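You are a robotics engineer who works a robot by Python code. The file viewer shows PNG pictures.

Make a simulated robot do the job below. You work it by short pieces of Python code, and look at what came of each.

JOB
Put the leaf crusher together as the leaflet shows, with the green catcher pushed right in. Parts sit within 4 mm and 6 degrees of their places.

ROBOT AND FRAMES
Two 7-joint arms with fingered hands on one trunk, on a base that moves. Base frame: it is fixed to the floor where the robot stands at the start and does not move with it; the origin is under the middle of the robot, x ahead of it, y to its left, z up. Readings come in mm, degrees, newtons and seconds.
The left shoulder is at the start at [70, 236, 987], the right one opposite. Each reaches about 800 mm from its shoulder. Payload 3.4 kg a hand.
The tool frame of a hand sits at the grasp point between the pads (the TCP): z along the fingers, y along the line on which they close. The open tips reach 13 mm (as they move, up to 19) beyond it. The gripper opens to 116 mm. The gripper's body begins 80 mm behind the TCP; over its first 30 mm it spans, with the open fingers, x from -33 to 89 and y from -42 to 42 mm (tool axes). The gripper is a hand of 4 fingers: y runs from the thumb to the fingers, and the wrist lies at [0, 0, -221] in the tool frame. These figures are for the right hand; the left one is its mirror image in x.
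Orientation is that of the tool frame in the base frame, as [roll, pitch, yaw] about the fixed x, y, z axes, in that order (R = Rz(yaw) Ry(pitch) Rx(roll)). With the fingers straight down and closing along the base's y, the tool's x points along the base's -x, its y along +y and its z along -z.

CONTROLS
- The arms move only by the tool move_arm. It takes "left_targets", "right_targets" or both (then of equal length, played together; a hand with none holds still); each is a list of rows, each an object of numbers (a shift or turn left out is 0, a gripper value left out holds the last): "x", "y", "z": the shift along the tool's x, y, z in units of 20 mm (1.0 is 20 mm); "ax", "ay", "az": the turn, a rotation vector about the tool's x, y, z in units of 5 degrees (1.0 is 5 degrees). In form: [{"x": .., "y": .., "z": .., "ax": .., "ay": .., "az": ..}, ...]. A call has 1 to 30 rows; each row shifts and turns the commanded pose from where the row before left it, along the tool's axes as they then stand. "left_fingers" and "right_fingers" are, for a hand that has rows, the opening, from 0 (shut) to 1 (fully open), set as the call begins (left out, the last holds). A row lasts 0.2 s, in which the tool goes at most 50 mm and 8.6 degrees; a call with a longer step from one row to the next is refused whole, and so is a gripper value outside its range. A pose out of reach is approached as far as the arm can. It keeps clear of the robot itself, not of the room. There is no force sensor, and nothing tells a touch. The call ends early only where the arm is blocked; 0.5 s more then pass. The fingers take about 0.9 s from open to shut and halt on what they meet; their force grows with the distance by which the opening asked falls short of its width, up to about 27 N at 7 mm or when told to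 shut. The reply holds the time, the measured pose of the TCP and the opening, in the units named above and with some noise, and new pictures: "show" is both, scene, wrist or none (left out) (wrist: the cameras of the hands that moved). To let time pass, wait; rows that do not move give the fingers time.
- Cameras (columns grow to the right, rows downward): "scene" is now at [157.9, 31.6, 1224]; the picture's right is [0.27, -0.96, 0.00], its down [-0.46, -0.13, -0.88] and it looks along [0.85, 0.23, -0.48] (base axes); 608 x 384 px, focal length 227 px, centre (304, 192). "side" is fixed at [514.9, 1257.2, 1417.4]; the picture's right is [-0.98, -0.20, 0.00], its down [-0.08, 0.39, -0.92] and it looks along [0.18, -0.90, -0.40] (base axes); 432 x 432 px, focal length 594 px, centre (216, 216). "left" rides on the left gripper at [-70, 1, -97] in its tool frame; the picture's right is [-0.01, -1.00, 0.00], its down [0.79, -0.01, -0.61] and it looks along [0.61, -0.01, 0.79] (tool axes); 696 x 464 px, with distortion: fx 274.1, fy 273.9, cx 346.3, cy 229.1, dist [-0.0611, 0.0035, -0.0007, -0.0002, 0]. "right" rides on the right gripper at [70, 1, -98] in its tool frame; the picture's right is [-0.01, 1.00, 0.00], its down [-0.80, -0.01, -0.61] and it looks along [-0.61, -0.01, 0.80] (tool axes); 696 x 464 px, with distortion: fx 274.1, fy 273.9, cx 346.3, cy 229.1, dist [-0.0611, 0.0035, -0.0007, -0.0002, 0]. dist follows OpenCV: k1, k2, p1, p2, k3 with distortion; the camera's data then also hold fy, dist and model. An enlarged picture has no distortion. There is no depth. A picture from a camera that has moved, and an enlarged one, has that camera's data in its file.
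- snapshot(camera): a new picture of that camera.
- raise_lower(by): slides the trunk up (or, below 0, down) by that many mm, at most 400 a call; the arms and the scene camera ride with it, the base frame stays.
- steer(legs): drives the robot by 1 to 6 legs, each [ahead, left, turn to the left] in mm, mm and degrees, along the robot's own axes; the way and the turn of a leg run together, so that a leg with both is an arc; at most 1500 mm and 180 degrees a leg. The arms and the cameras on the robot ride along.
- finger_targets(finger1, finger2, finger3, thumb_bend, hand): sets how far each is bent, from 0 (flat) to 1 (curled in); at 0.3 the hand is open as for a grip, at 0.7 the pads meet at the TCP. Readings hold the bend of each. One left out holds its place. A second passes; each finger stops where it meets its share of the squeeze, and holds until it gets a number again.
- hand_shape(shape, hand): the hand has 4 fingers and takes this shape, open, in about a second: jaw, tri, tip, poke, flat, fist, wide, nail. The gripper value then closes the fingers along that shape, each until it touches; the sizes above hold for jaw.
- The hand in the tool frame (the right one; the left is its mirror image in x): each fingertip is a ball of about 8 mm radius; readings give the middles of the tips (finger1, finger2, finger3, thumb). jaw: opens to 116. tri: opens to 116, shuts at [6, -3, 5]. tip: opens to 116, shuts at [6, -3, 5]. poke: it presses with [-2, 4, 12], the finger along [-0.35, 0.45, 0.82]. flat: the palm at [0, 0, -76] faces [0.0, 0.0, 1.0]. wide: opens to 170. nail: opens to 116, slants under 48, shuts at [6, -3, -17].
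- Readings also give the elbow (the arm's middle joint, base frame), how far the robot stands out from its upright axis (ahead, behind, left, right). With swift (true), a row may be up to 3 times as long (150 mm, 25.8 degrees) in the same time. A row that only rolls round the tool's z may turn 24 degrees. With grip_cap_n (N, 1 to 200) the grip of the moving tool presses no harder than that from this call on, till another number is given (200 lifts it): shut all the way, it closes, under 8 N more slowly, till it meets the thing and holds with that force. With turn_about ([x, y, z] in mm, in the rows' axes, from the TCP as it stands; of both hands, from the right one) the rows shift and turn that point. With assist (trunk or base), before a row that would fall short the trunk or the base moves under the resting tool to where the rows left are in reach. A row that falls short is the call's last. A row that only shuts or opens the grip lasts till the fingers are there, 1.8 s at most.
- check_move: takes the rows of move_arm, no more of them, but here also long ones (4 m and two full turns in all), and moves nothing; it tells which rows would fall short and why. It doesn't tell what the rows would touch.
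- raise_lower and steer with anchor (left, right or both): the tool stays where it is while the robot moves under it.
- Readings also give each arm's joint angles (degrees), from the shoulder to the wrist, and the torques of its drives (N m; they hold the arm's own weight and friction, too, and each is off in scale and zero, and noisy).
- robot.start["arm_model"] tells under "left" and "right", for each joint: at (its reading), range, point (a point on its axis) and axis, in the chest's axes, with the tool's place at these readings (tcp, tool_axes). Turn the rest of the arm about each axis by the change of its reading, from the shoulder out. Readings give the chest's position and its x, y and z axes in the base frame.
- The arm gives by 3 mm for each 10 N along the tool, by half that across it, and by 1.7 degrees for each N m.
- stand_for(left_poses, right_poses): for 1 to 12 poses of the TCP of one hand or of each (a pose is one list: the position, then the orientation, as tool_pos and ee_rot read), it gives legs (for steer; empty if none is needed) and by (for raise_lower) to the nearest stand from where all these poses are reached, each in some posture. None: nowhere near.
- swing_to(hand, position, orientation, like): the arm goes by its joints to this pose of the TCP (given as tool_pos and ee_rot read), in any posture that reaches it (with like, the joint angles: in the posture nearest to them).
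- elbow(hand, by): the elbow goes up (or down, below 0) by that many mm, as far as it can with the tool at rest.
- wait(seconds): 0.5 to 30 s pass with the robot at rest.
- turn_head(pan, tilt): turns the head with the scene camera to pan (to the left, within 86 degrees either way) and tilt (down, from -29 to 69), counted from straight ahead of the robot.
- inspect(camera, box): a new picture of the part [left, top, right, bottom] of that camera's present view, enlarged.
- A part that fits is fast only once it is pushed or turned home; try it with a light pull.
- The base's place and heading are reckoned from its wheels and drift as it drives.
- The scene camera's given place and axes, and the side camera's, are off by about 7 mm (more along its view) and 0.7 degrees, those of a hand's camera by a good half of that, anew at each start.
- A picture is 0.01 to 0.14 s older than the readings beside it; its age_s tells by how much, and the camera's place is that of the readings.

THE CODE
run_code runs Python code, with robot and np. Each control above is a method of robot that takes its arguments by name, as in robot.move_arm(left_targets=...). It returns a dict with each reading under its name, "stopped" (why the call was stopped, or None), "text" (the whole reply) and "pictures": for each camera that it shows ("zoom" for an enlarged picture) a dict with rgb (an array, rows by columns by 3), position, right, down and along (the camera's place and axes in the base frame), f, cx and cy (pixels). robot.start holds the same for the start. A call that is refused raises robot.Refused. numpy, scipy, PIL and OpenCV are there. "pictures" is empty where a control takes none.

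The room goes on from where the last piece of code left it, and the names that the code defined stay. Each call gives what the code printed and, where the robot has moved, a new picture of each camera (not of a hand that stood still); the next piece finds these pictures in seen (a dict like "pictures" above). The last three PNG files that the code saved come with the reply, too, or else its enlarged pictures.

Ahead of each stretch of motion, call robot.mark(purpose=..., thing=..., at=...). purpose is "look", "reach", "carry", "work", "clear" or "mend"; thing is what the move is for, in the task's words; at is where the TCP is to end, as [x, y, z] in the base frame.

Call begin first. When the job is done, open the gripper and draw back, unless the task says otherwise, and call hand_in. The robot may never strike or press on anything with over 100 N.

Request:
begin()

```text
The code runs in /workdir/runs/start0.
time_s: 0.0
left_tool_pos: [459.1, 286.8, 1135.6]
left_ee_rot: [-180.0, 0.0, 180.0]
left_opening: 115.9
left_shape: jaw
left_bend: [0.3, 0.3, 0.3, 0.3]
left_fingertips: [[-19.3, 65.9, 5.0], [19.8, 65.8, 4.8], [18.9, -65.3, 5.8], [-18.9, -66.2, 4.9]]
left_joint angles: [157.1, 27.2, -137.1, 58.5, -39.9, 115.0, -72.3]
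left_joint torques: [9.76, -3.49, 2.97, -4.78, -0.03, -0.1, -0.12]
left_elbow: [188.2, 346.0, 1211.3]
right_tool_pos: [442.1, -46.5, 1062.9]
right_ee_rot: [-179.9, 0.1, -180.0]
right_opening: 115.8
right_shape: jaw
right_bend: [0.3, 0.3, 0.3, 0.3]
right_fingertips: [[19.2, 66.0, 4.0], [-19.9, 66.2, 5.0], [-18.9, -66.1, 5.3], [18.7, -65.8, 5.1]]
right_joint angles: [124.5, 15.9, -81.8, 71.6, -62.0, 115.0, 154.5]
right_joint torques: [11.54, 1.65, 4.38, -2.87, 0.15, -0.11, -0.05]
right_elbow: [290.1, -283.0, 1143.4]
trunk travel left (down, up): [-494.0, 446.0]
robot x, y, heading: [2.0, 0.2, 0.3]
stands out: [555.0, 263.0, 422.0, 348.0]
chest position: [11.1, 4.5, 988.4]
chest axes: [[0.9999, 0.0002, -0.0105], [-0.0003, 1.0, -0.0044], [0.0105, 0.0044, 0.9999]]
head pan, tilt: [15.4, 28.0]
at 0 s; pictures: scene, right, left, side
```

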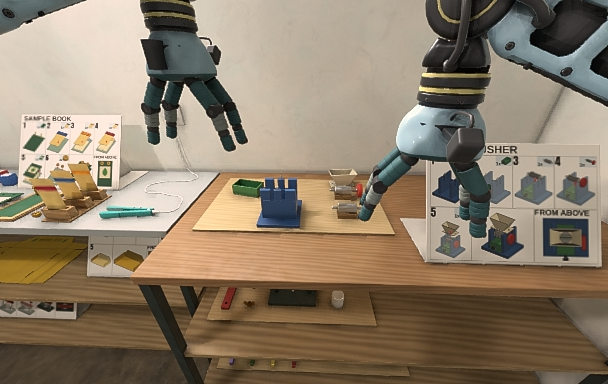

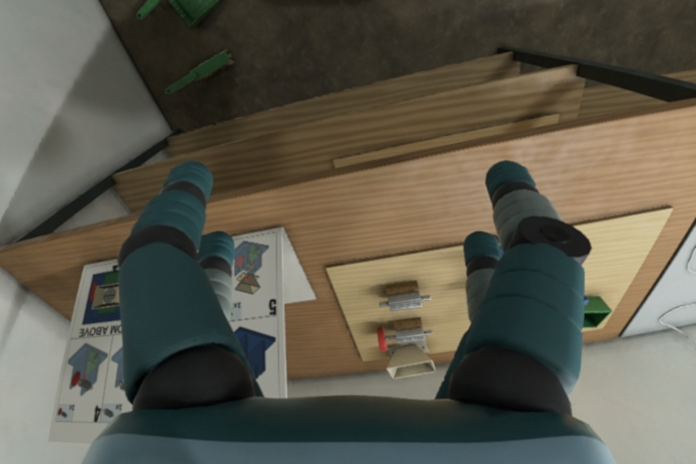

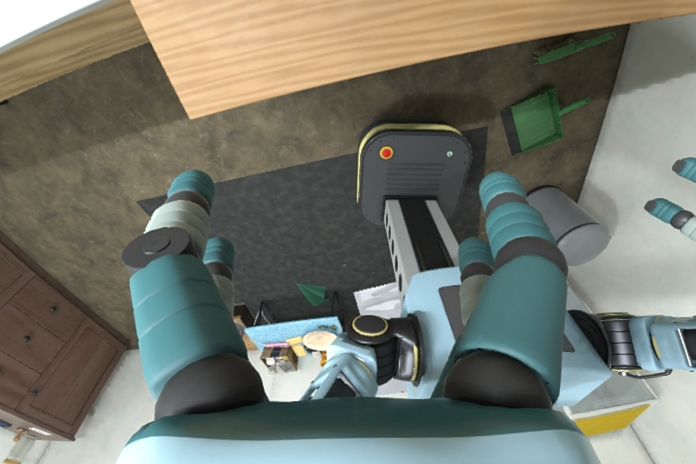

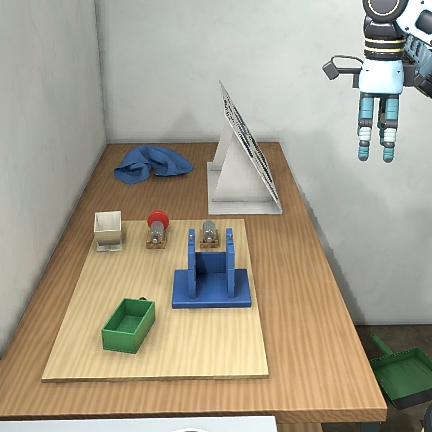

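```python
from PIL import Image
import cv2
def save(p,name,scale=1):
    im=Image.fromarray(np.asarray(p['rgb']).astype('uint8'))
    if scale!=1: im=im.resize((int(im.width*scale),int(im.height*scale)),Image.LANCZOS)
    im.save(name)
print(robot.start.keys())
for k,v in robot.start['pictures'].items():
    print(k,{a:b for a,b in v.items() if a!='rgb'})
r1=robot.inspect(camera='scene',box=[420,135,608,275])
r2=robot.inspect(camera='scene',box=[215,150,395,250])
r3=robot.inspect(camera='side',box=[70,190,270,390])
for r in (r1,r2,r3):
    p=r['pictures']['zoom']; print(p['rgb'].shape,{a:b for a,b in p.items() if a!='rgb'})
print(robot.start['arm_model'])
```

```text
dict_keys(['stopped', 'text', 'time_s', 'left_tool_pos', 'left_ee_rot', 'left_opening', 'left_shape', 'left_bend', 'left_fingertips', 'left_joint angles', 'left_joint torques', 'left_elbow', 'right_tool_pos', 'right_ee_rot', 'right_opening', 'right_shape', 'right_bend', 'right_fingertips', 'right_joint angles', 'right_joint torques', 'right_elbow', 'trunk travel left (down, up)', 'robot x, y, heading', 'stands out', 'chest position', 'chest axes', 'head pan, tilt', 'pictures', 'arm_model'])
scene {'position': array([ 157.9,   31.6, 1224. ]), 'right': array([ 0.2657, -0.964 ,  0.0014]), 'down': array([-0.4623, -0.1287, -0.8773]), 'along': array([ 0.846 ,  0.2325, -0.4799]), 'f': 226.9, 'cx': 304.0, 'cy': 192.0, 'age_s': 0.017}
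right {'position': array([ 372.2,  -45.7, 1159.8]), 'right': array([ 0.0092,  1.    , -0.003 ]), 'down': array([ 0.7956, -0.0055,  0.6059]), 'along': array([ 0.6059, -0.008 , -0.7955]), 'f': 274.1, 'cx': 346.3, 'cy': 229.1, 'fy': 273.9, 'dist': array([-0.0611,  0.0035, -0.0007, -0.0002,  0.    ]), 'model': 'radial', 'age_s': 0.04}
left {'position': array([ 529.3,  286.3, 1233. ]), 'right': array([ 1.02e-02, -1.00e+00, -7.00e-04]), 'down': array([-0.7945, -0.0085,  0.6071]), 'along': array([-0.6071, -0.0057, -0.7946]), 'f': 274.1, 'cx': 346.3, 'cy': 229.1, 'fy': 273.9, 'dist': array([-0.0611,  0.0035, -0.0007, -0.0002,  0.    ]), 'model': 'radial', 'age_s': 0.019}
side {'position': array([ 514.9, 1257.2, 1417.4]), 'right': array([-0.9794, -0.2021,  0.    ]), 'down': array([-0.0813,  0.3939, -0.9155]), 'along': array([ 0.185 , -0.8967, -0.4022]), 'f': 593.5, 'cx': 216.0, 'cy': 216.0, 'age_s': 0.102}
(384, 608, 3) {'position': array([ 157.9,   31.6, 1224. ]), 'right': array([ 0.2657, -0.964 ,  0.0014]), 'down': array([-0.4623, -0.1287, -0.8773]), 'along': array([ 0.846 ,  0.2325, -0.4799]), 'f': 622.5, 'cx': -225.8, 'cy': 156.3, 'age_s': 0.017}
(384, 608, 3) {'position': array([ 157.9,   31.6, 1224. ]), 'right': array([ 0.2657, -0.964 ,  0.0014]), 'down': array([-0.4623, -0.1287, -0.8773]), 'along': array([ 0.846 ,  0.2325, -0.4799]), 'f': 766.6, 'cx': 300.6, 'cy': 165.0, 'age_s': 0.017}
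(432, 432, 3) {'position': array([ 514.9, 1257.2, 1417.4]), 'right': array([-0.9794, -0.2021,  0.    ]), 'down': array([-0.0813,  0.3939, -0.9155]), 'along': array([ 0.185 , -0.8967, -0.4022]), 'f': 1281.9, 'cx': 315.4, 'cy': 56.2, 'age_s': 0.102}
{'left': {'at': [157.09, 27.24, -137.08, 58.52, -39.9, 114.96, -72.27], 'range': [[-66.0, 170.0], [-23.0, 147.0], [-147.0, 147.0], [2.0, 144.0], [-164.0, 164.0], [-115.0, 115.0], [-172.0, 172.0]], 'point': [[59.6, 164.9, -0.5], [59.6, 231.8, -0.2], [87.3, 269.0, 67.5], [174.7, 338.6, 225.5], [254.0, 331.7, 288.1], [430.5, 274.1, 378.3], [431.6, 274.5, 323.3]], 'axis': [[0.0, -1.0, -0.0044], [-0.9252, -0.0017, 0.3795], [-0.3374, -0.4542, -0.8246], [0.5028, 0.6535, -0.5657], [-0.8549, 0.2792, -0.4373], [0.3038, 0.9526, 0.0143], [-0.0205, -0.0085, 0.9998]], 'slides': [False, False, False, False, False, False, False], 'tcp': [435.0, 276.0, 156.9], 'tool_axes': [[-0.9998, -0.0005, -0.0205], [-0.0007, 1.0, 0.0085], [0.0205, 0.0085, -0.9998]]}, 'right': {'at': [124.51, 15.88, -81.83, 71.59, -61.99, 115.02, 154.53], 'range': [[-66.0, 170.0], [-23.0, 147.0], [-147.0, 147.0], [2.0, 144.0], [-164.0, 164.0], [-115.0, 115.0], [-172.0, 172.0]], 'point': [[59.6, -173.5, -2.0], [59.6, -240.4, -2.3], [124.2, -263.0, 43.0], [278.8, -288.6, 156.6], [336.0, -225.6, 211.5], [414.6, -57.4, 301.6], [415.7, -57.0, 246.6]], 'axis': [[0.0, -1.0, -0.0044], [0.5752, 0.0036, -0.818], [0.7868, -0.276, 0.5521], [-0.6012, -0.1402, 0.7867], [0.3811, 0.815, 0.4365], [-0.9025, 0.4305, -0.0159], [0.0209, 0.0067, -0.9998]], 'slides': [False, False, False, False, False, False, False], 'tcp': [419.2, -55.9, 80.3], 'tool_axes': [[-0.9998, 0.0005, -0.0209], [0.0003, 1.0, 0.0067], [0.0209, 0.0067, -0.9998]]}}
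at 0 s; pictures: 002_zoom.png, 003_zoom.png, 004_zoom.png
```

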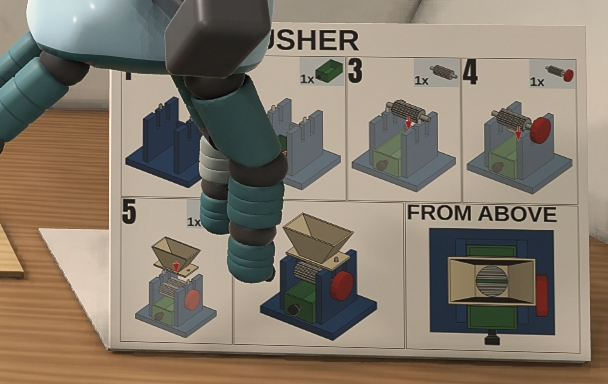

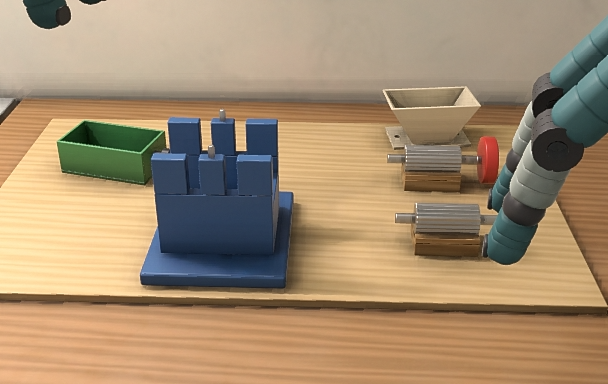

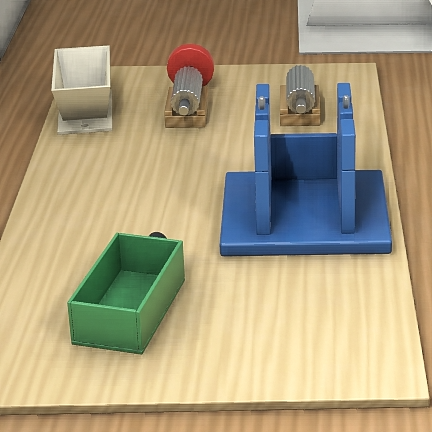

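```python
def zoom(cam,box,name=None,scale=1):
    r=robot.inspect(camera=cam,box=box); p=r['pictures']['zoom']
    if name: save(p,name,scale)
    return p
z1=zoom('scene',[484,156,600,214],'a.png',2)
z2=zoom('scene',[425,200,535,270],'b.png',2)
z3=zoom('scene',[510,200,610,270],'c.png',2)
```

```text
Traceback (most recent call last):
  File "code2", line 8, in <module>
    z3=zoom('scene',[510,200,610,270],'c.png',2)
  File "code2", line 3, in zoom
    r=robot.inspect(camera=cam,box=box); p=r['pictures']['zoom']
Refused: 610 is not a number from 0 to 608
at 0 s; pictures: a.png, b.png
```

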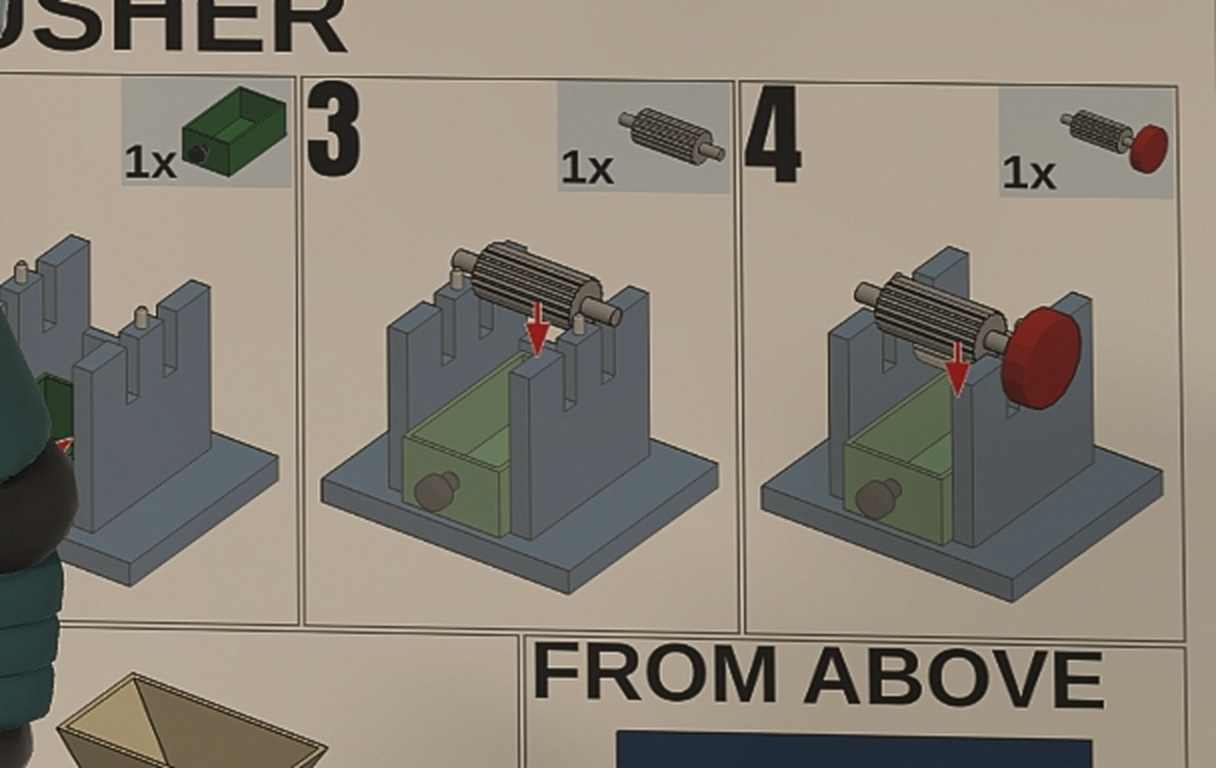

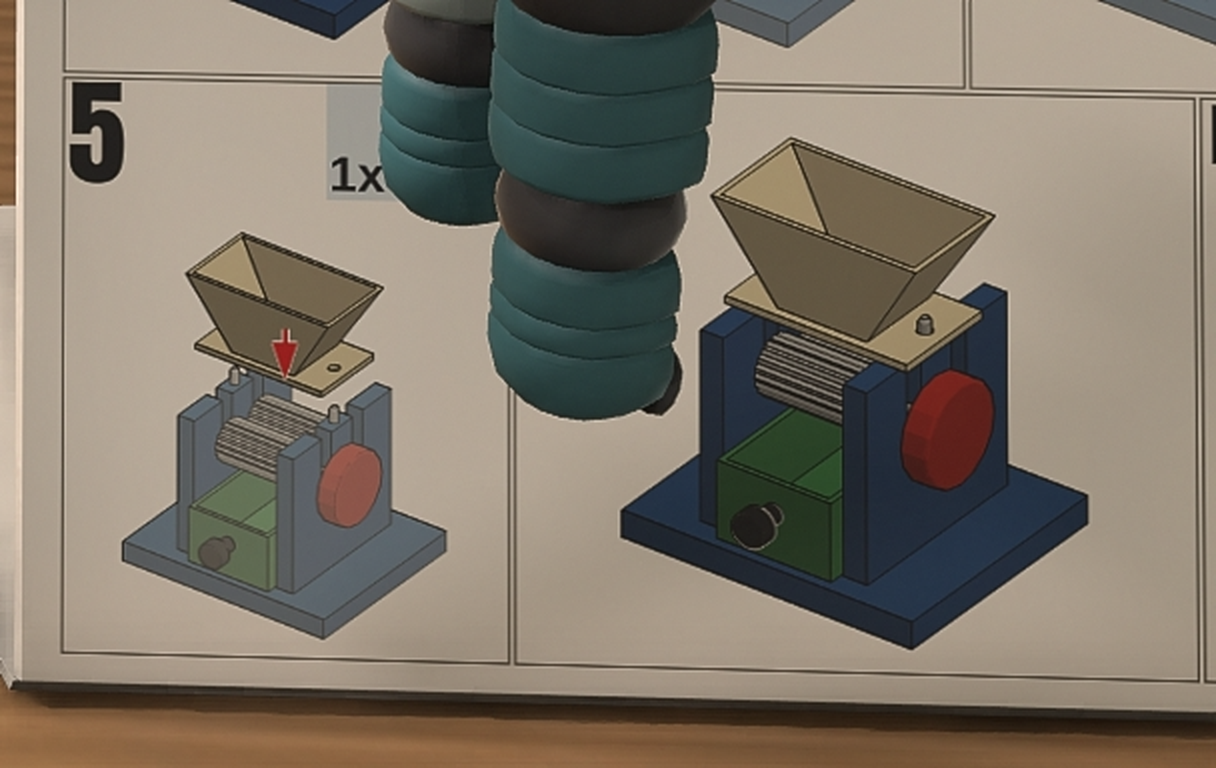

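```python
z3=zoom('scene',[508,200,608,270],'a.png',2)
zs1=zoom('side',[160,215,260,315],'b.png',2)
zs2=zoom('scene',[245,165,325,235],'c.png',2)
```

```text
at 0 s; pictures: a.png, b.png, c.png
```

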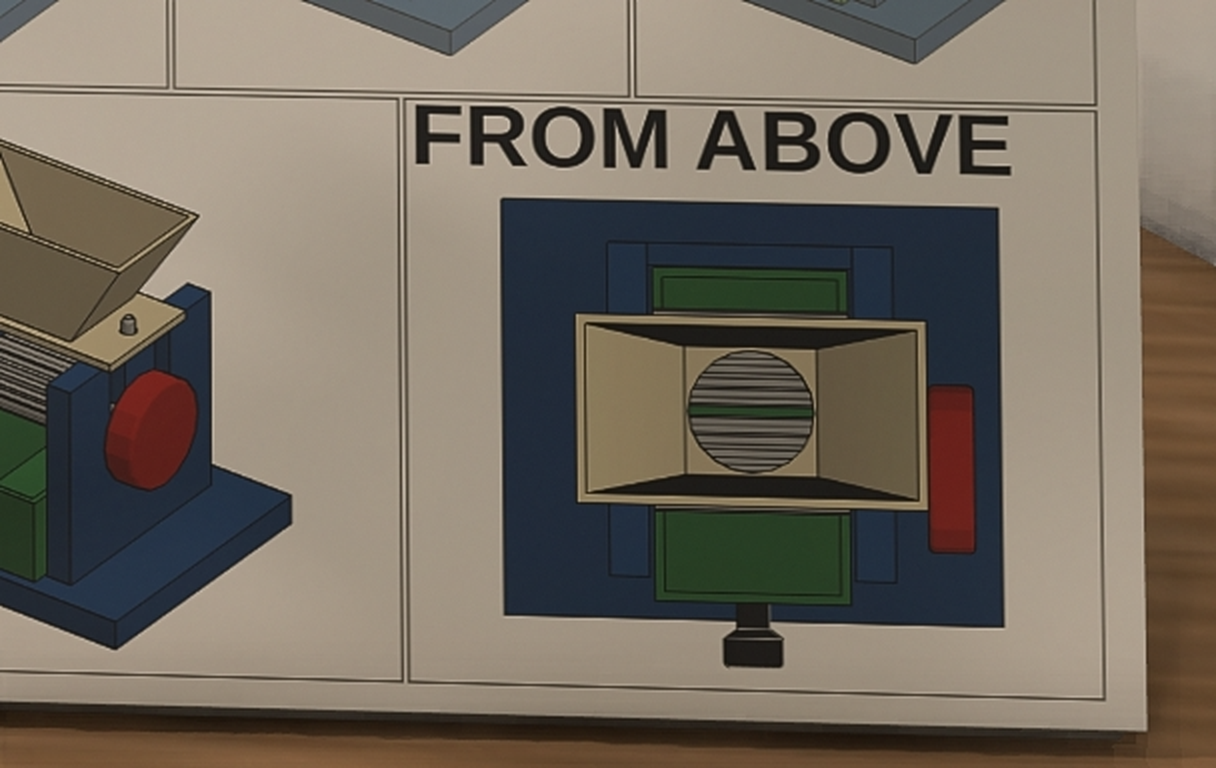

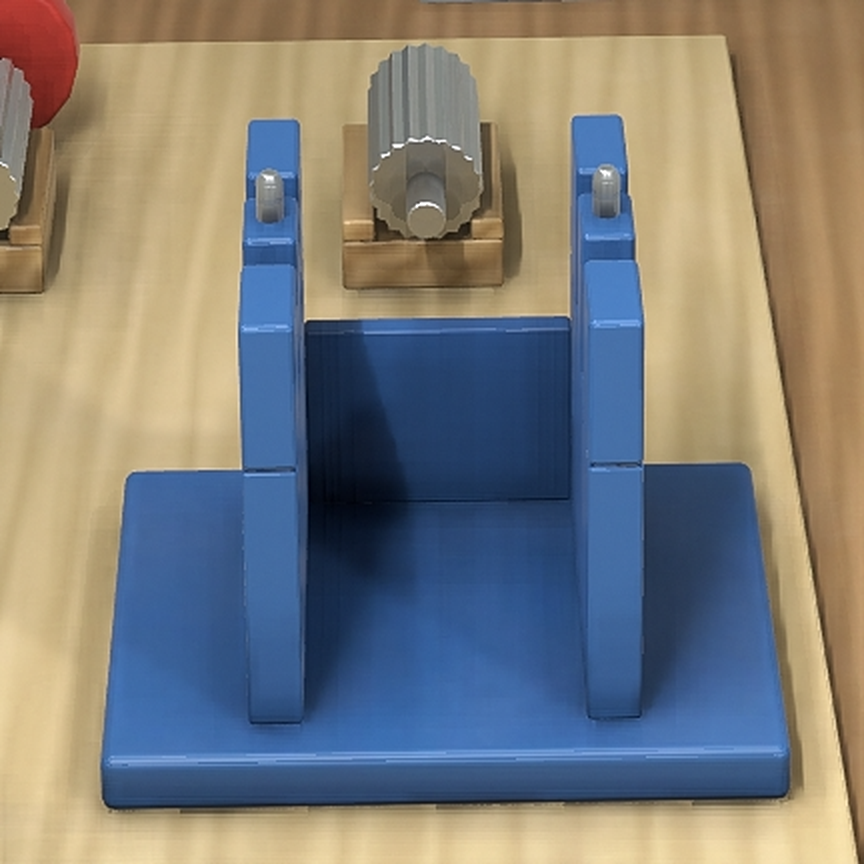

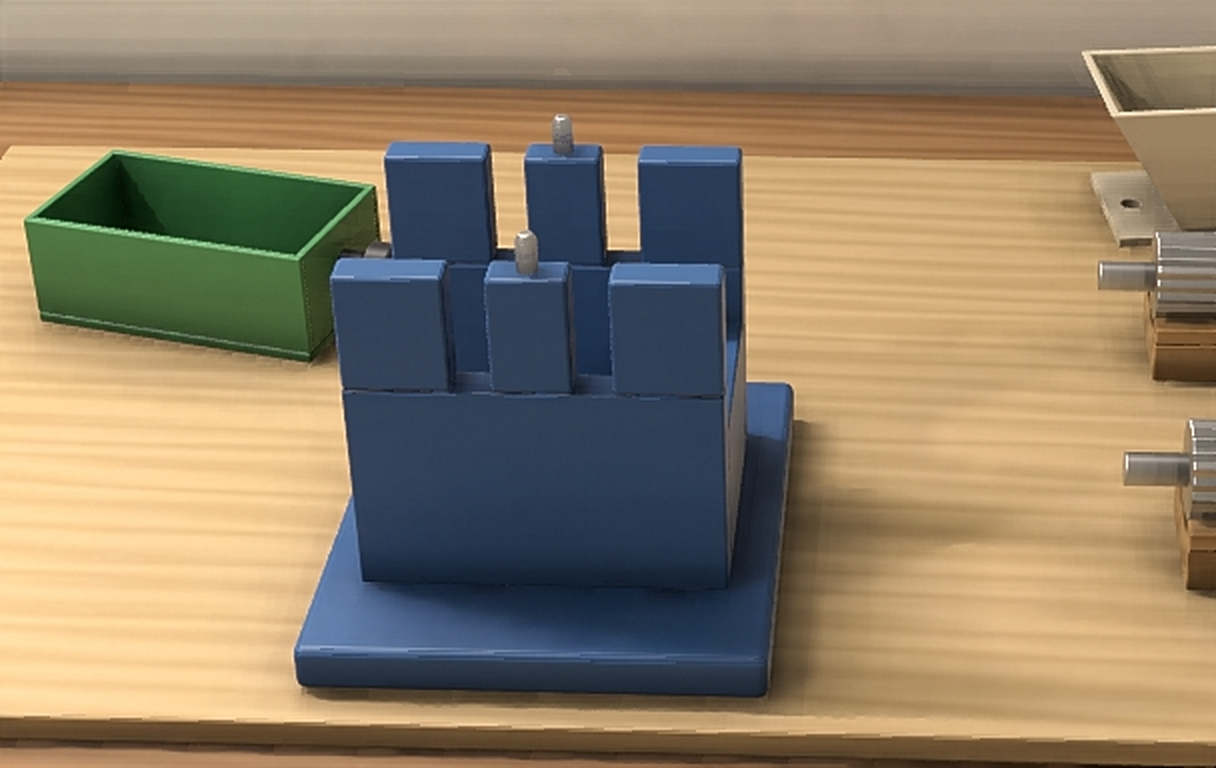

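```python
zs3=zoom('side',[85,195,235,265],'a.png',3)
zs4=zoom('side',[90,280,170,360],'b.png',2)
zs5=zoom('scene',[315,160,385,230],'c.png',2)
```

```text
at 0 s; pictures: a.png, b.png, c.png
```

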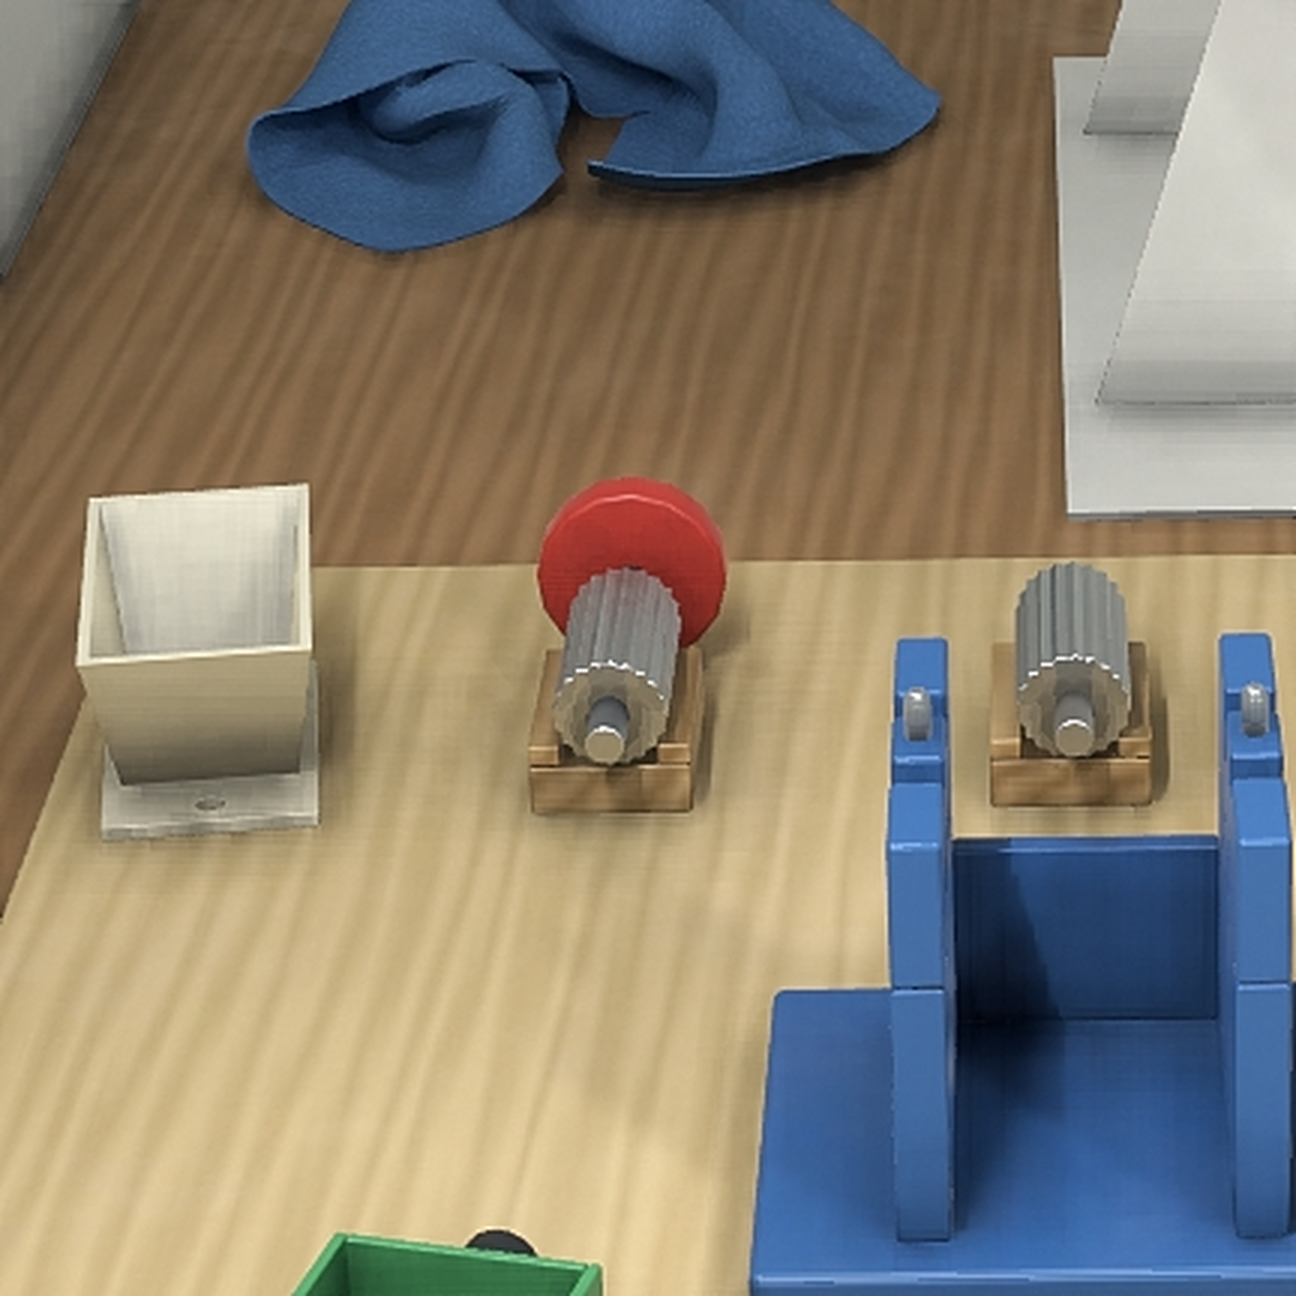

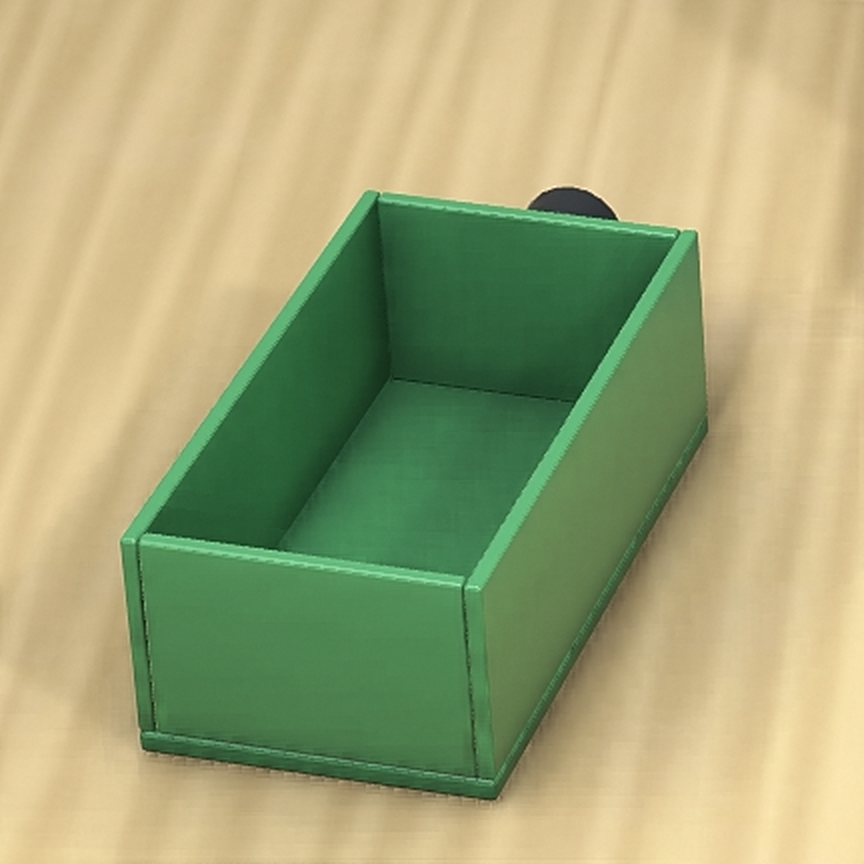

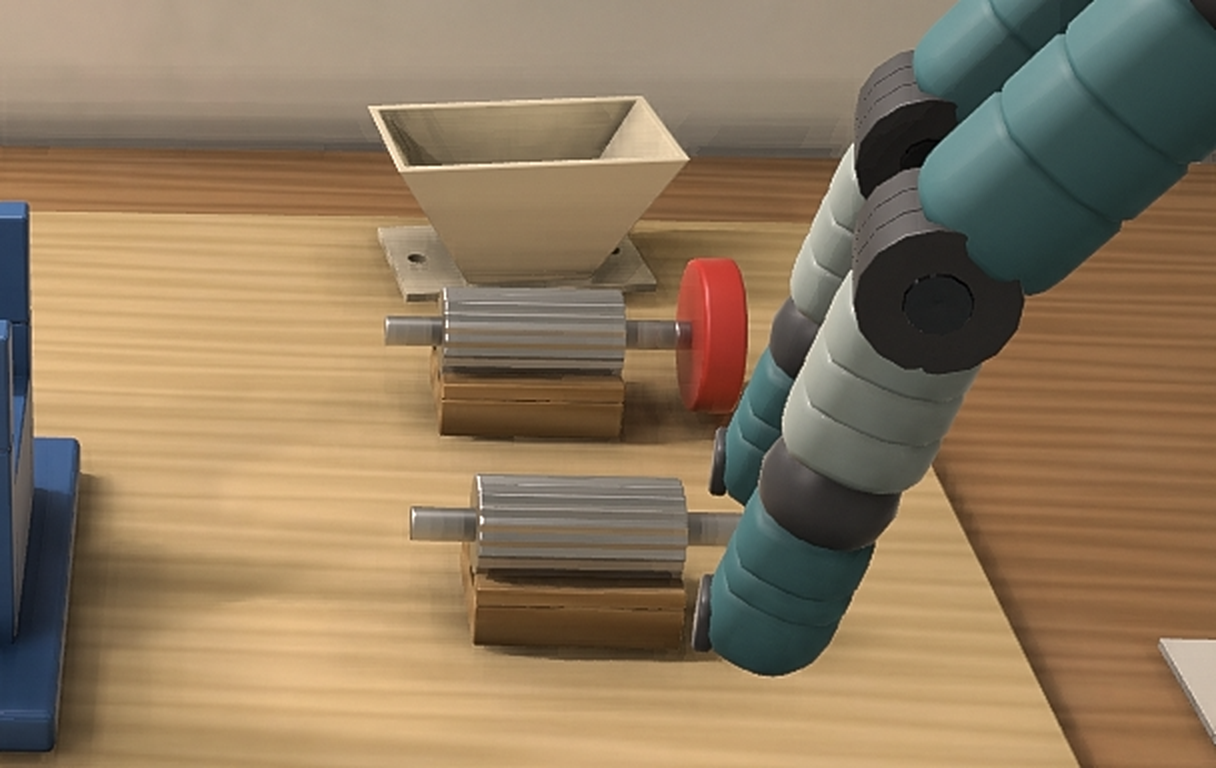

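```python
from scipy.spatial.transform import Rotation as Rot
from scipy.optimize import least_squares
np.set_printoptions(precision=1,suppress=True,linewidth=150)
def ray(p,u,v,s=1):
    u=u/s; v=v/s
    if 'dist' in p:
        K=np.array([[p['f'],0,p['cx']],[0,p['fy'],p['cy']],[0,0,1]])
        x,y=cv2.undistortPoints(np.array([[[u,v]]],float),K,np.array(p['dist']))[0,0]
    else:
        x=(u-p['cx'])/p['f']; y=(v-p['cy'])/p['f']
    d=p['along']+x*p['right']+y*p['down']
    return np.array(p['position'],float),d/np.linalg.norm(d)
def proj(p,X,s=1):
    X=np.atleast_2d(X)-p['position']
    x=X@p['right']/(X@p['along']); y=X@p['down']/(X@p['along'])
    if 'dist' in p:
        k1,k2,p1,p2,k3=p['dist']; r2=x*x+y*y; f=1+k1*r2+k2*r2*r2
        x,y=x*f+2*p1*x*y+p2*(r2+2*x*x), y*f+p1*(r2+2*y*y)+2*p2*x*y
    return np.stack([p['f']*x+p['cx'],p.get('fy',p['f'])*y+p['cy']],1)*s
def tri(*rays):
    A=np.zeros((3,3));b=np.zeros(3)
    for o,d in rays:
        M=np.eye(3)-np.outer(d,d);A+=M;b+=M@o
    X=np.linalg.solve(A,b)
    return X,[round(float(np.linalg.norm(np.cross(X-o,d))),1) for o,d in rays]
def onz(r,z):
    o,d=r; return o+d*(z-o[2])/d[2]
pairs={
'pin_near':((zs1,606,166,2),(zs2,526,231,2)),
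'pin_far':((zs1,269,169,2),(zs2,562,115,2)),
'base_top_near_L':((zs1,790,750,2),(zs2,295,650,2)),
'base_top_near_R':((zs1,749,464,2),(zs2,768,657,2)),
'base_top_far_R':((zs1,127,473,2),(zs2,793,385,2)),
'base_bot_near_L':((zs1,789,798,2),(zs2,299,686,2)),
'wall_bot_near_L':((zs1,641,717,2),(zs2,362,581,2)),
'wall_top_near_L':((zs1,644,322,2),(zs2,331,274,2)),
'wall_top_near_R':((zs1,623,115,2),(zs2,725,277,2)),
'wall_top_far_R':((zs1,249,120,2),(zs2,741,148,2)),
'wall_top_far_L':((zs1,240,325,2),(zs2,388,143,2)),
'cat_top_nearL':((zs4,484,590,2),(zs2,24,220,2)),
'cat_top_farL':((zs4,121,540,2),(zs2,113,151,2)),
'cat_top_nearR':((zs4,697,232,2),(zs2,300,259,2)),
'cat_top_farR':((zs4,367,190,2),(zs2,376,185,2)),
'cat_bot_nearL':((zs4,498,800,2),(zs2,41,320,2)),
'cat_bot_nearR':((zs4,708,432,2),(zs2,311,361,2)),
'r1_endL':((zs3,1074,737,3),(zs5,411,524,2)),
'r2_endL':((zs3,604,743,3),(zs5,386,331,2)),
'hop_top_nearL':((zs3,312,648,3),(zs5,401,171,2)),
'hop_top_farL':((zs3,77,661,3),(zs5,369,106,2)),
'hop_top_nearR':((zs3,308,484,3),(zs5,690,158,2)),
'hop_top_farR':((zs3,89,498,3),(zs5,642,96,2)),
'hop_holeL':((zs3,209,803,3),(zs5,416,259,2)),
'hop_plate_nearL':((zs3,320,818,3),(zs5,403,294,2)),
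'hop_plate_farL':((zs3,101,831,3),(zs5,377,228,2)),
}
P={}
for k,(a,b) in pairs.items():
    P[k],e=tri(ray(*a),ray(*b)); print(k,P[k],e)
```

```text
pin_near [693.  255.7 930.8] [2.3, 2.3]
pin_far [764.9 272.7 930.5] [2.7, 2.7]
base_top_near_L [642.  308.8 821.3] [1.1, 1.1]
base_top_near_R [670.7 185.4 822.6] [0.7, 0.7]
base_top_far_R [815.1 218.9 820.4] [2.4, 2.4]
base_bot_near_L [641.9 308.9 809.2] [1.0, 1.0]
wall_bot_near_L [675.4 304.2 822.3] [1.5, 1.5]
wall_top_near_L [676.  304.2 919.2] [1.6, 1.6]
wall_top_near_R [698.9 204.3 920.3] [1.1, 1.1]
wall_top_far_R [781.7 224.5 918.7] [2.8, 2.8]
wall_top_far_L [758.4 324.3 918.5] [3.1, 3.1]
cat_top_nearL [809.2 486.5 845.1] [1.8, 1.8]
cat_top_farL [867.8 485.8 844.8] [2.4, 2.4]
cat_top_nearR [806.9 383.8 846.1] [1.9, 1.9]
cat_top_farR [864.9 382.9 846.1] [2.3, 2.3]
cat_bot_nearL [809.2 486.5 806.4] [1.6, 1.6]
cat_bot_nearR [806.8 384.  807.3] [1.5, 1.5]
r1_endL [766.3 105.8 838.5] [2.6, 2.6]
r2_endL [883.2 132.9 837.7] [3.1, 3.1]
hop_top_nearL [957.1 141.7 861.8] [2.8, 2.8]
hop_top_farL [1011.9  162.7  862.1] [3.2, 3.2]
hop_top_nearR [993.6  44.4 862.9] [3.0, 3.0]
hop_top_farR [1048.4   65.5  862.5] [3.4, 3.4]
hop_holeL [989.7 138.4 812.4] [3.2, 3.2]
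hop_plate_nearL [959.5 138.6 811.9] [2.4, 2.4]
hop_plate_farL [1012.1  157.2  811.7] [2.7, 2.7]
at 0 s; pictures: none, as the robot has not moved
```

```python
S=robot.start['pictures']
th=np.radians(13.3); U=np.array([np.cos(th),np.sin(th),0]); V=np.array([-np.sin(th),np.cos(th),0])
def uv(X): X=np.array(X); return np.array([X@U,X@V,X[2]])
for k in P: print(k,uv(P[k]))
print('table corner',tri(ray(S['scene'],132,279),ray(S['side'],387,409)))
for px in [(132,279),(300,284),(600,292)]: print('edge',uv(onz(ray(S['scene'],*px),800)))
for px in [(387,409),(281,143)]: print('edge side',uv(onz(ray(S['side'],*px),800)))
for px in [(0,246),(348,176),(690,98)]: print('edge r',uv(onz(ray(S['right'],*px),800)))
print('leaflet top L',[uv(tri(ray(S['scene'],429,143),ray(S['side'],222,88))[0])], 'bot L',uv(onz(ray(S['side'],282,212),800)),uv(onz(ray(S['side'],209,213),800)))
for px in [(361,135),(375,124),(410,120),(450,124),(470,140),(470,190),(358,190),(360,220)]:
    print('base',px,onz(ray(S['left'],*px),250),onz(ray(S['left'],*px),100))
zb=zoom('left',[330,90,510,260],'a.png',2)
zr=zoom('right',[320,240,470,390],'b.png',2)
zl=zoom('right',[40,210,330,450],'c.png',2)
```

```text
pin_near [733.2  89.5 930.8]
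pin_far [807.1  89.4 930.5]
base_top_near_L [695.8 152.8 821.3]
base_top_near_R [695.4  26.1 822.6]
base_top_far_R [843.6  25.5 820.4]
base_bot_near_L [695.7 152.9 809.2]
wall_bot_near_L [727.3 140.7 822.3]
wall_top_near_L [727.9 140.6 919.2]
wall_top_near_R [727.2  38.1 920.3]
wall_top_far_R [812.4  38.7 918.7]
wall_top_far_L [812.7 141.1 918.5]
cat_top_nearL [899.4 287.3 845.1]
cat_top_farL [956.3 273.1 844.8]
cat_top_nearR [873.6 187.9 846.1]
cat_top_farR [929.8 173.7 846.1]
cat_bot_nearL [899.4 287.3 806.4]
cat_bot_nearR [873.5 188.1 807.3]
r1_endL [770.1 -73.4 838.5]
r2_endL [890.1 -73.9 837.7]
hop_top_nearL [964.  -82.2 861.8]
hop_top_farL [1022.2  -74.4  862.1]
hop_top_nearR [ 977.2 -185.3  862.9]
hop_top_farR [1035.3 -177.4  862.5]
hop_holeL [995.  -93.  812.4]
hop_plate_nearL [965.7 -85.9 811.9]
hop_plate_farL [1021.2  -79.9  811.7]
table corner (array([404.9, 516.3, 790.6]), [0.8, 0.8])
edge [505.9 400.  800. ]
edge [506.8  15.5 800. ]
edge [ 510.8 -633.3  800. ]
edge side [516.4 420.3 800. ]
edge side [ 497.9 -944.9  800. ]
edge r [ 497.9 -868.5  800. ]
edge r [ 524.7 -171.3  800. ]
edge r [513.9 298.5 800. ]
leaflet top L [array([ 729.4, -302. , 1094.8])] bot L [ 576. -321.  800.] [ 767.8 -319.9  800. ]
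base (361, 135) [204.7 230.7 250. ] [155.2 222.3 100. ]
base (375, 124) [244.4 183.1 250. ] [201.  167.3 100. ]
base (410, 120) [260.5  61.5 250. ] [219.5  27.2 100. ]
base (450, 124) [250.2 -82.9 250. ] [ 207.6 -139.3  100. ]
base (470, 140) [ 194.6 -170.6  250. ] [ 143.6 -240.3  100. ]
base (470, 190) [ -13.6 -228.4  250. ] [ -96.5 -306.9  100. ]
base (358, 190) [-20.7 233.6 250. ] [-104.6  225.6  100. ]
base (360, 220) [-170.7  219.5  250. ] [-277.5  209.3  100. ]
at 0 s; pictures: a.png, b.png, c.png
```

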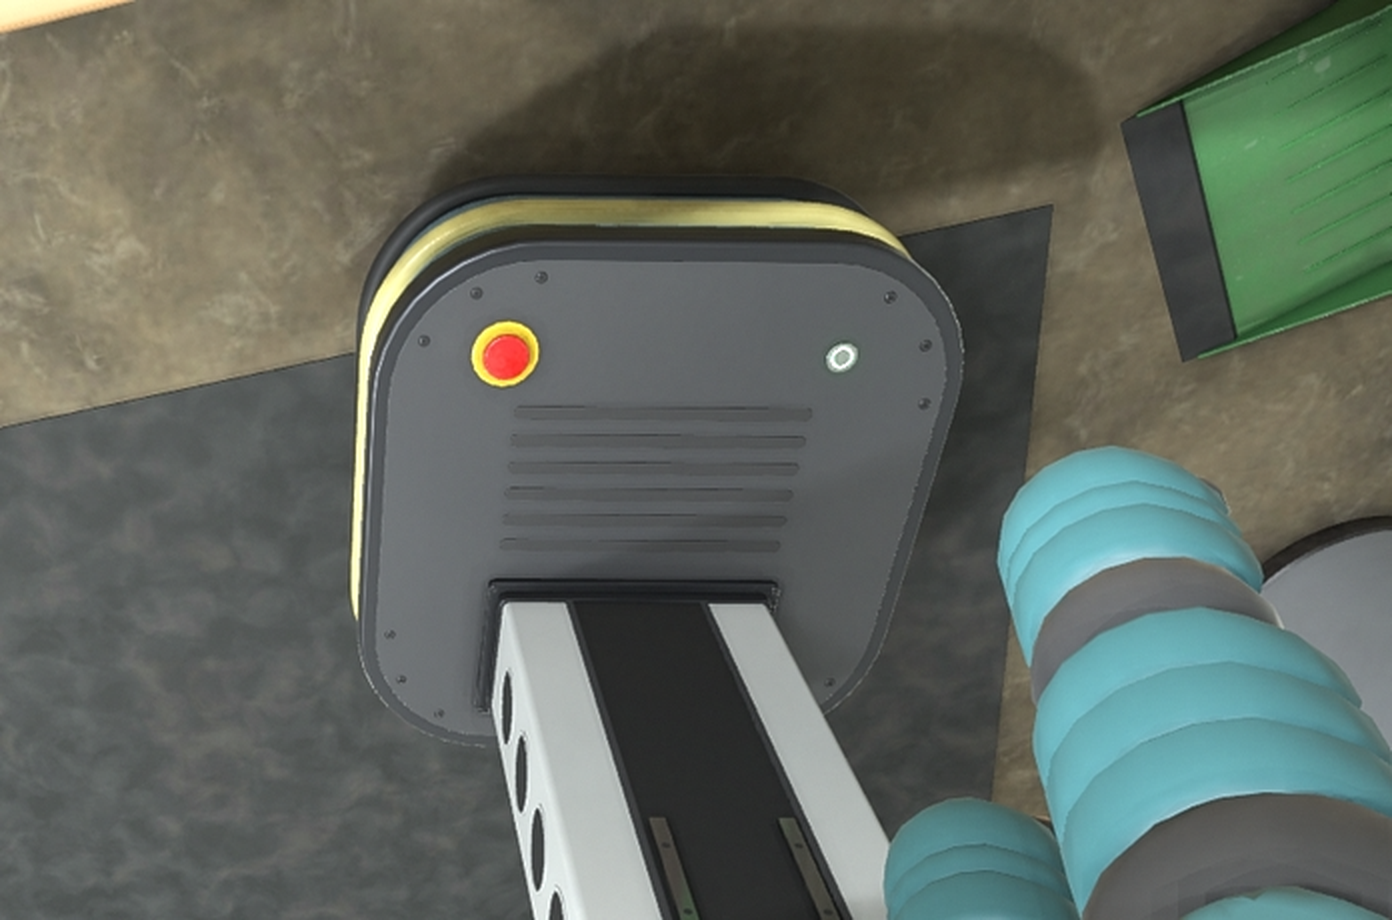

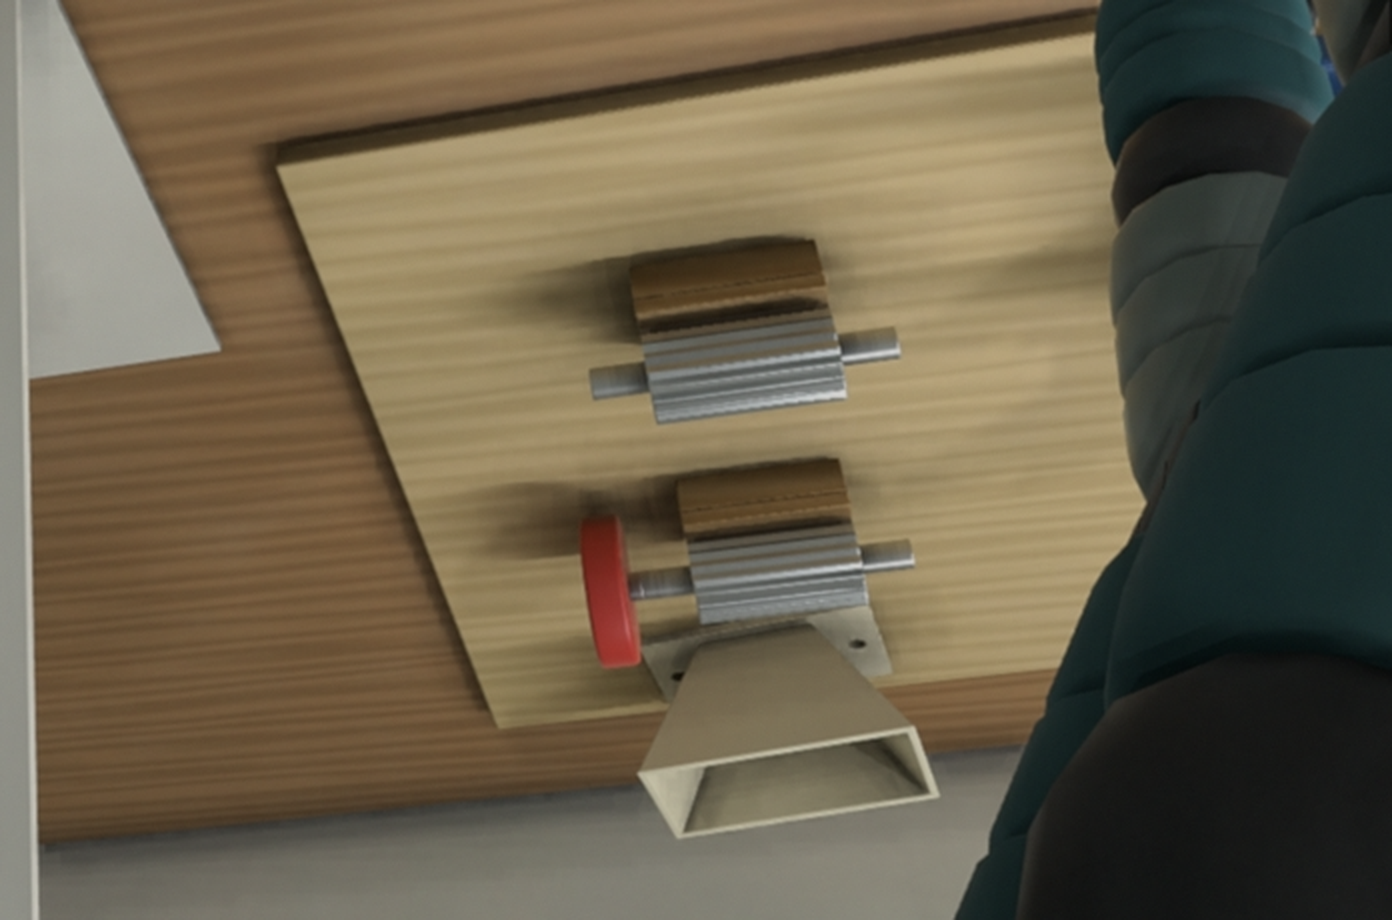

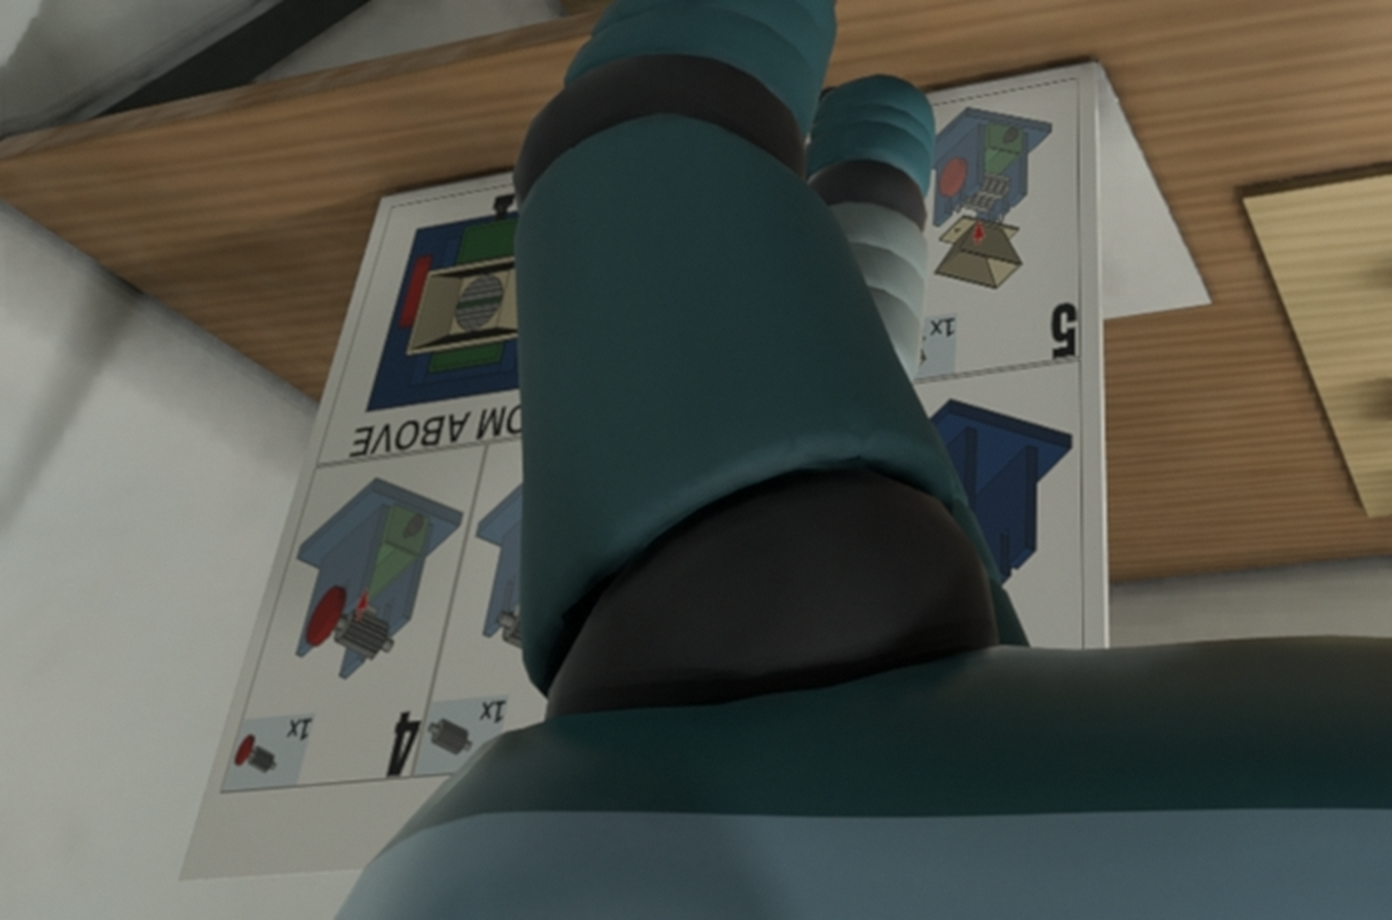

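```python
za=zoom('scene',[120,260,330,384],'a.png',2)
zb=zoom('right',[470,20,660,146],'b.png',2)
AM=robot.start['arm_model']
def fk(hand,q,full=False):
    m=AM[hand]; R=np.eye(3); t=np.zeros(3); pts=[]; axs=[]
    for i in range(7):
        a=np.array(m['axis'][i]); a/=np.linalg.norm(a); p=np.array(m['point'][i])
        pts.append(R@p+t); axs.append(R@a)
        Ri=Rot.from_rotvec(a*np.radians(q[i]-m['at'][i])).as_matrix()
        t=t+R@(p-Ri@p); R=R@Ri
    X=R@np.array(m['tcp'])+t; Rt=R@np.array(m['tool_axes']).T
    return (X,Rt,np.array(pts),np.array(axs)) if full else (X,Rt)
C=np.array(robot.start['chest axes']).T; c0=np.array(robot.start['chest position'])
for h in ('left','right'):
    X,Rt,pts,axs=fk(h,AM[h]['at'],True); print(h,C@X+c0,Rot.from_matrix(C@Rt).as_euler('xyz',degrees=True)); 
    print(np.linalg.norm(pts[3]-pts[1]),np.linalg.norm(pts[5]-pts[3]),np.linalg.norm(X-pts[5]))
    print(fk(h,[90,0,0,2,0,0,0],True)[2])
```

```text
left [ 447.6  281.3 1139.5] [ 179.8    0.6 -180. ]
274.9449763134435 304.863461241258 221.4538778165783
[[ 59.6 164.9  -0.5]
 [ 59.6 231.8  -0.2]
 [141.7 231.7   0.7]
 [332.7 231.6  31.4]
 [431.  231.7   7. ]
 [637.2 231.7  16.5]
 [692.2 231.7  19. ]]
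right [ 431.1  -51.  1064.5] [179.9   0.6 180. ]
274.99289081719917 304.8279514742702 221.35288568256797
[[  59.6 -173.5   -2. ]
 [  59.6 -240.4   -2.3]
 [ 141.7 -240.3   -1.5]
 [ 332.8 -240.5   29.2]
 [ 431.1 -240.3    4.9]
 [ 637.2 -240.4   14.3]
 [ 692.2 -240.5   16.8]]
at 0 s; pictures: a.png, b.png
```

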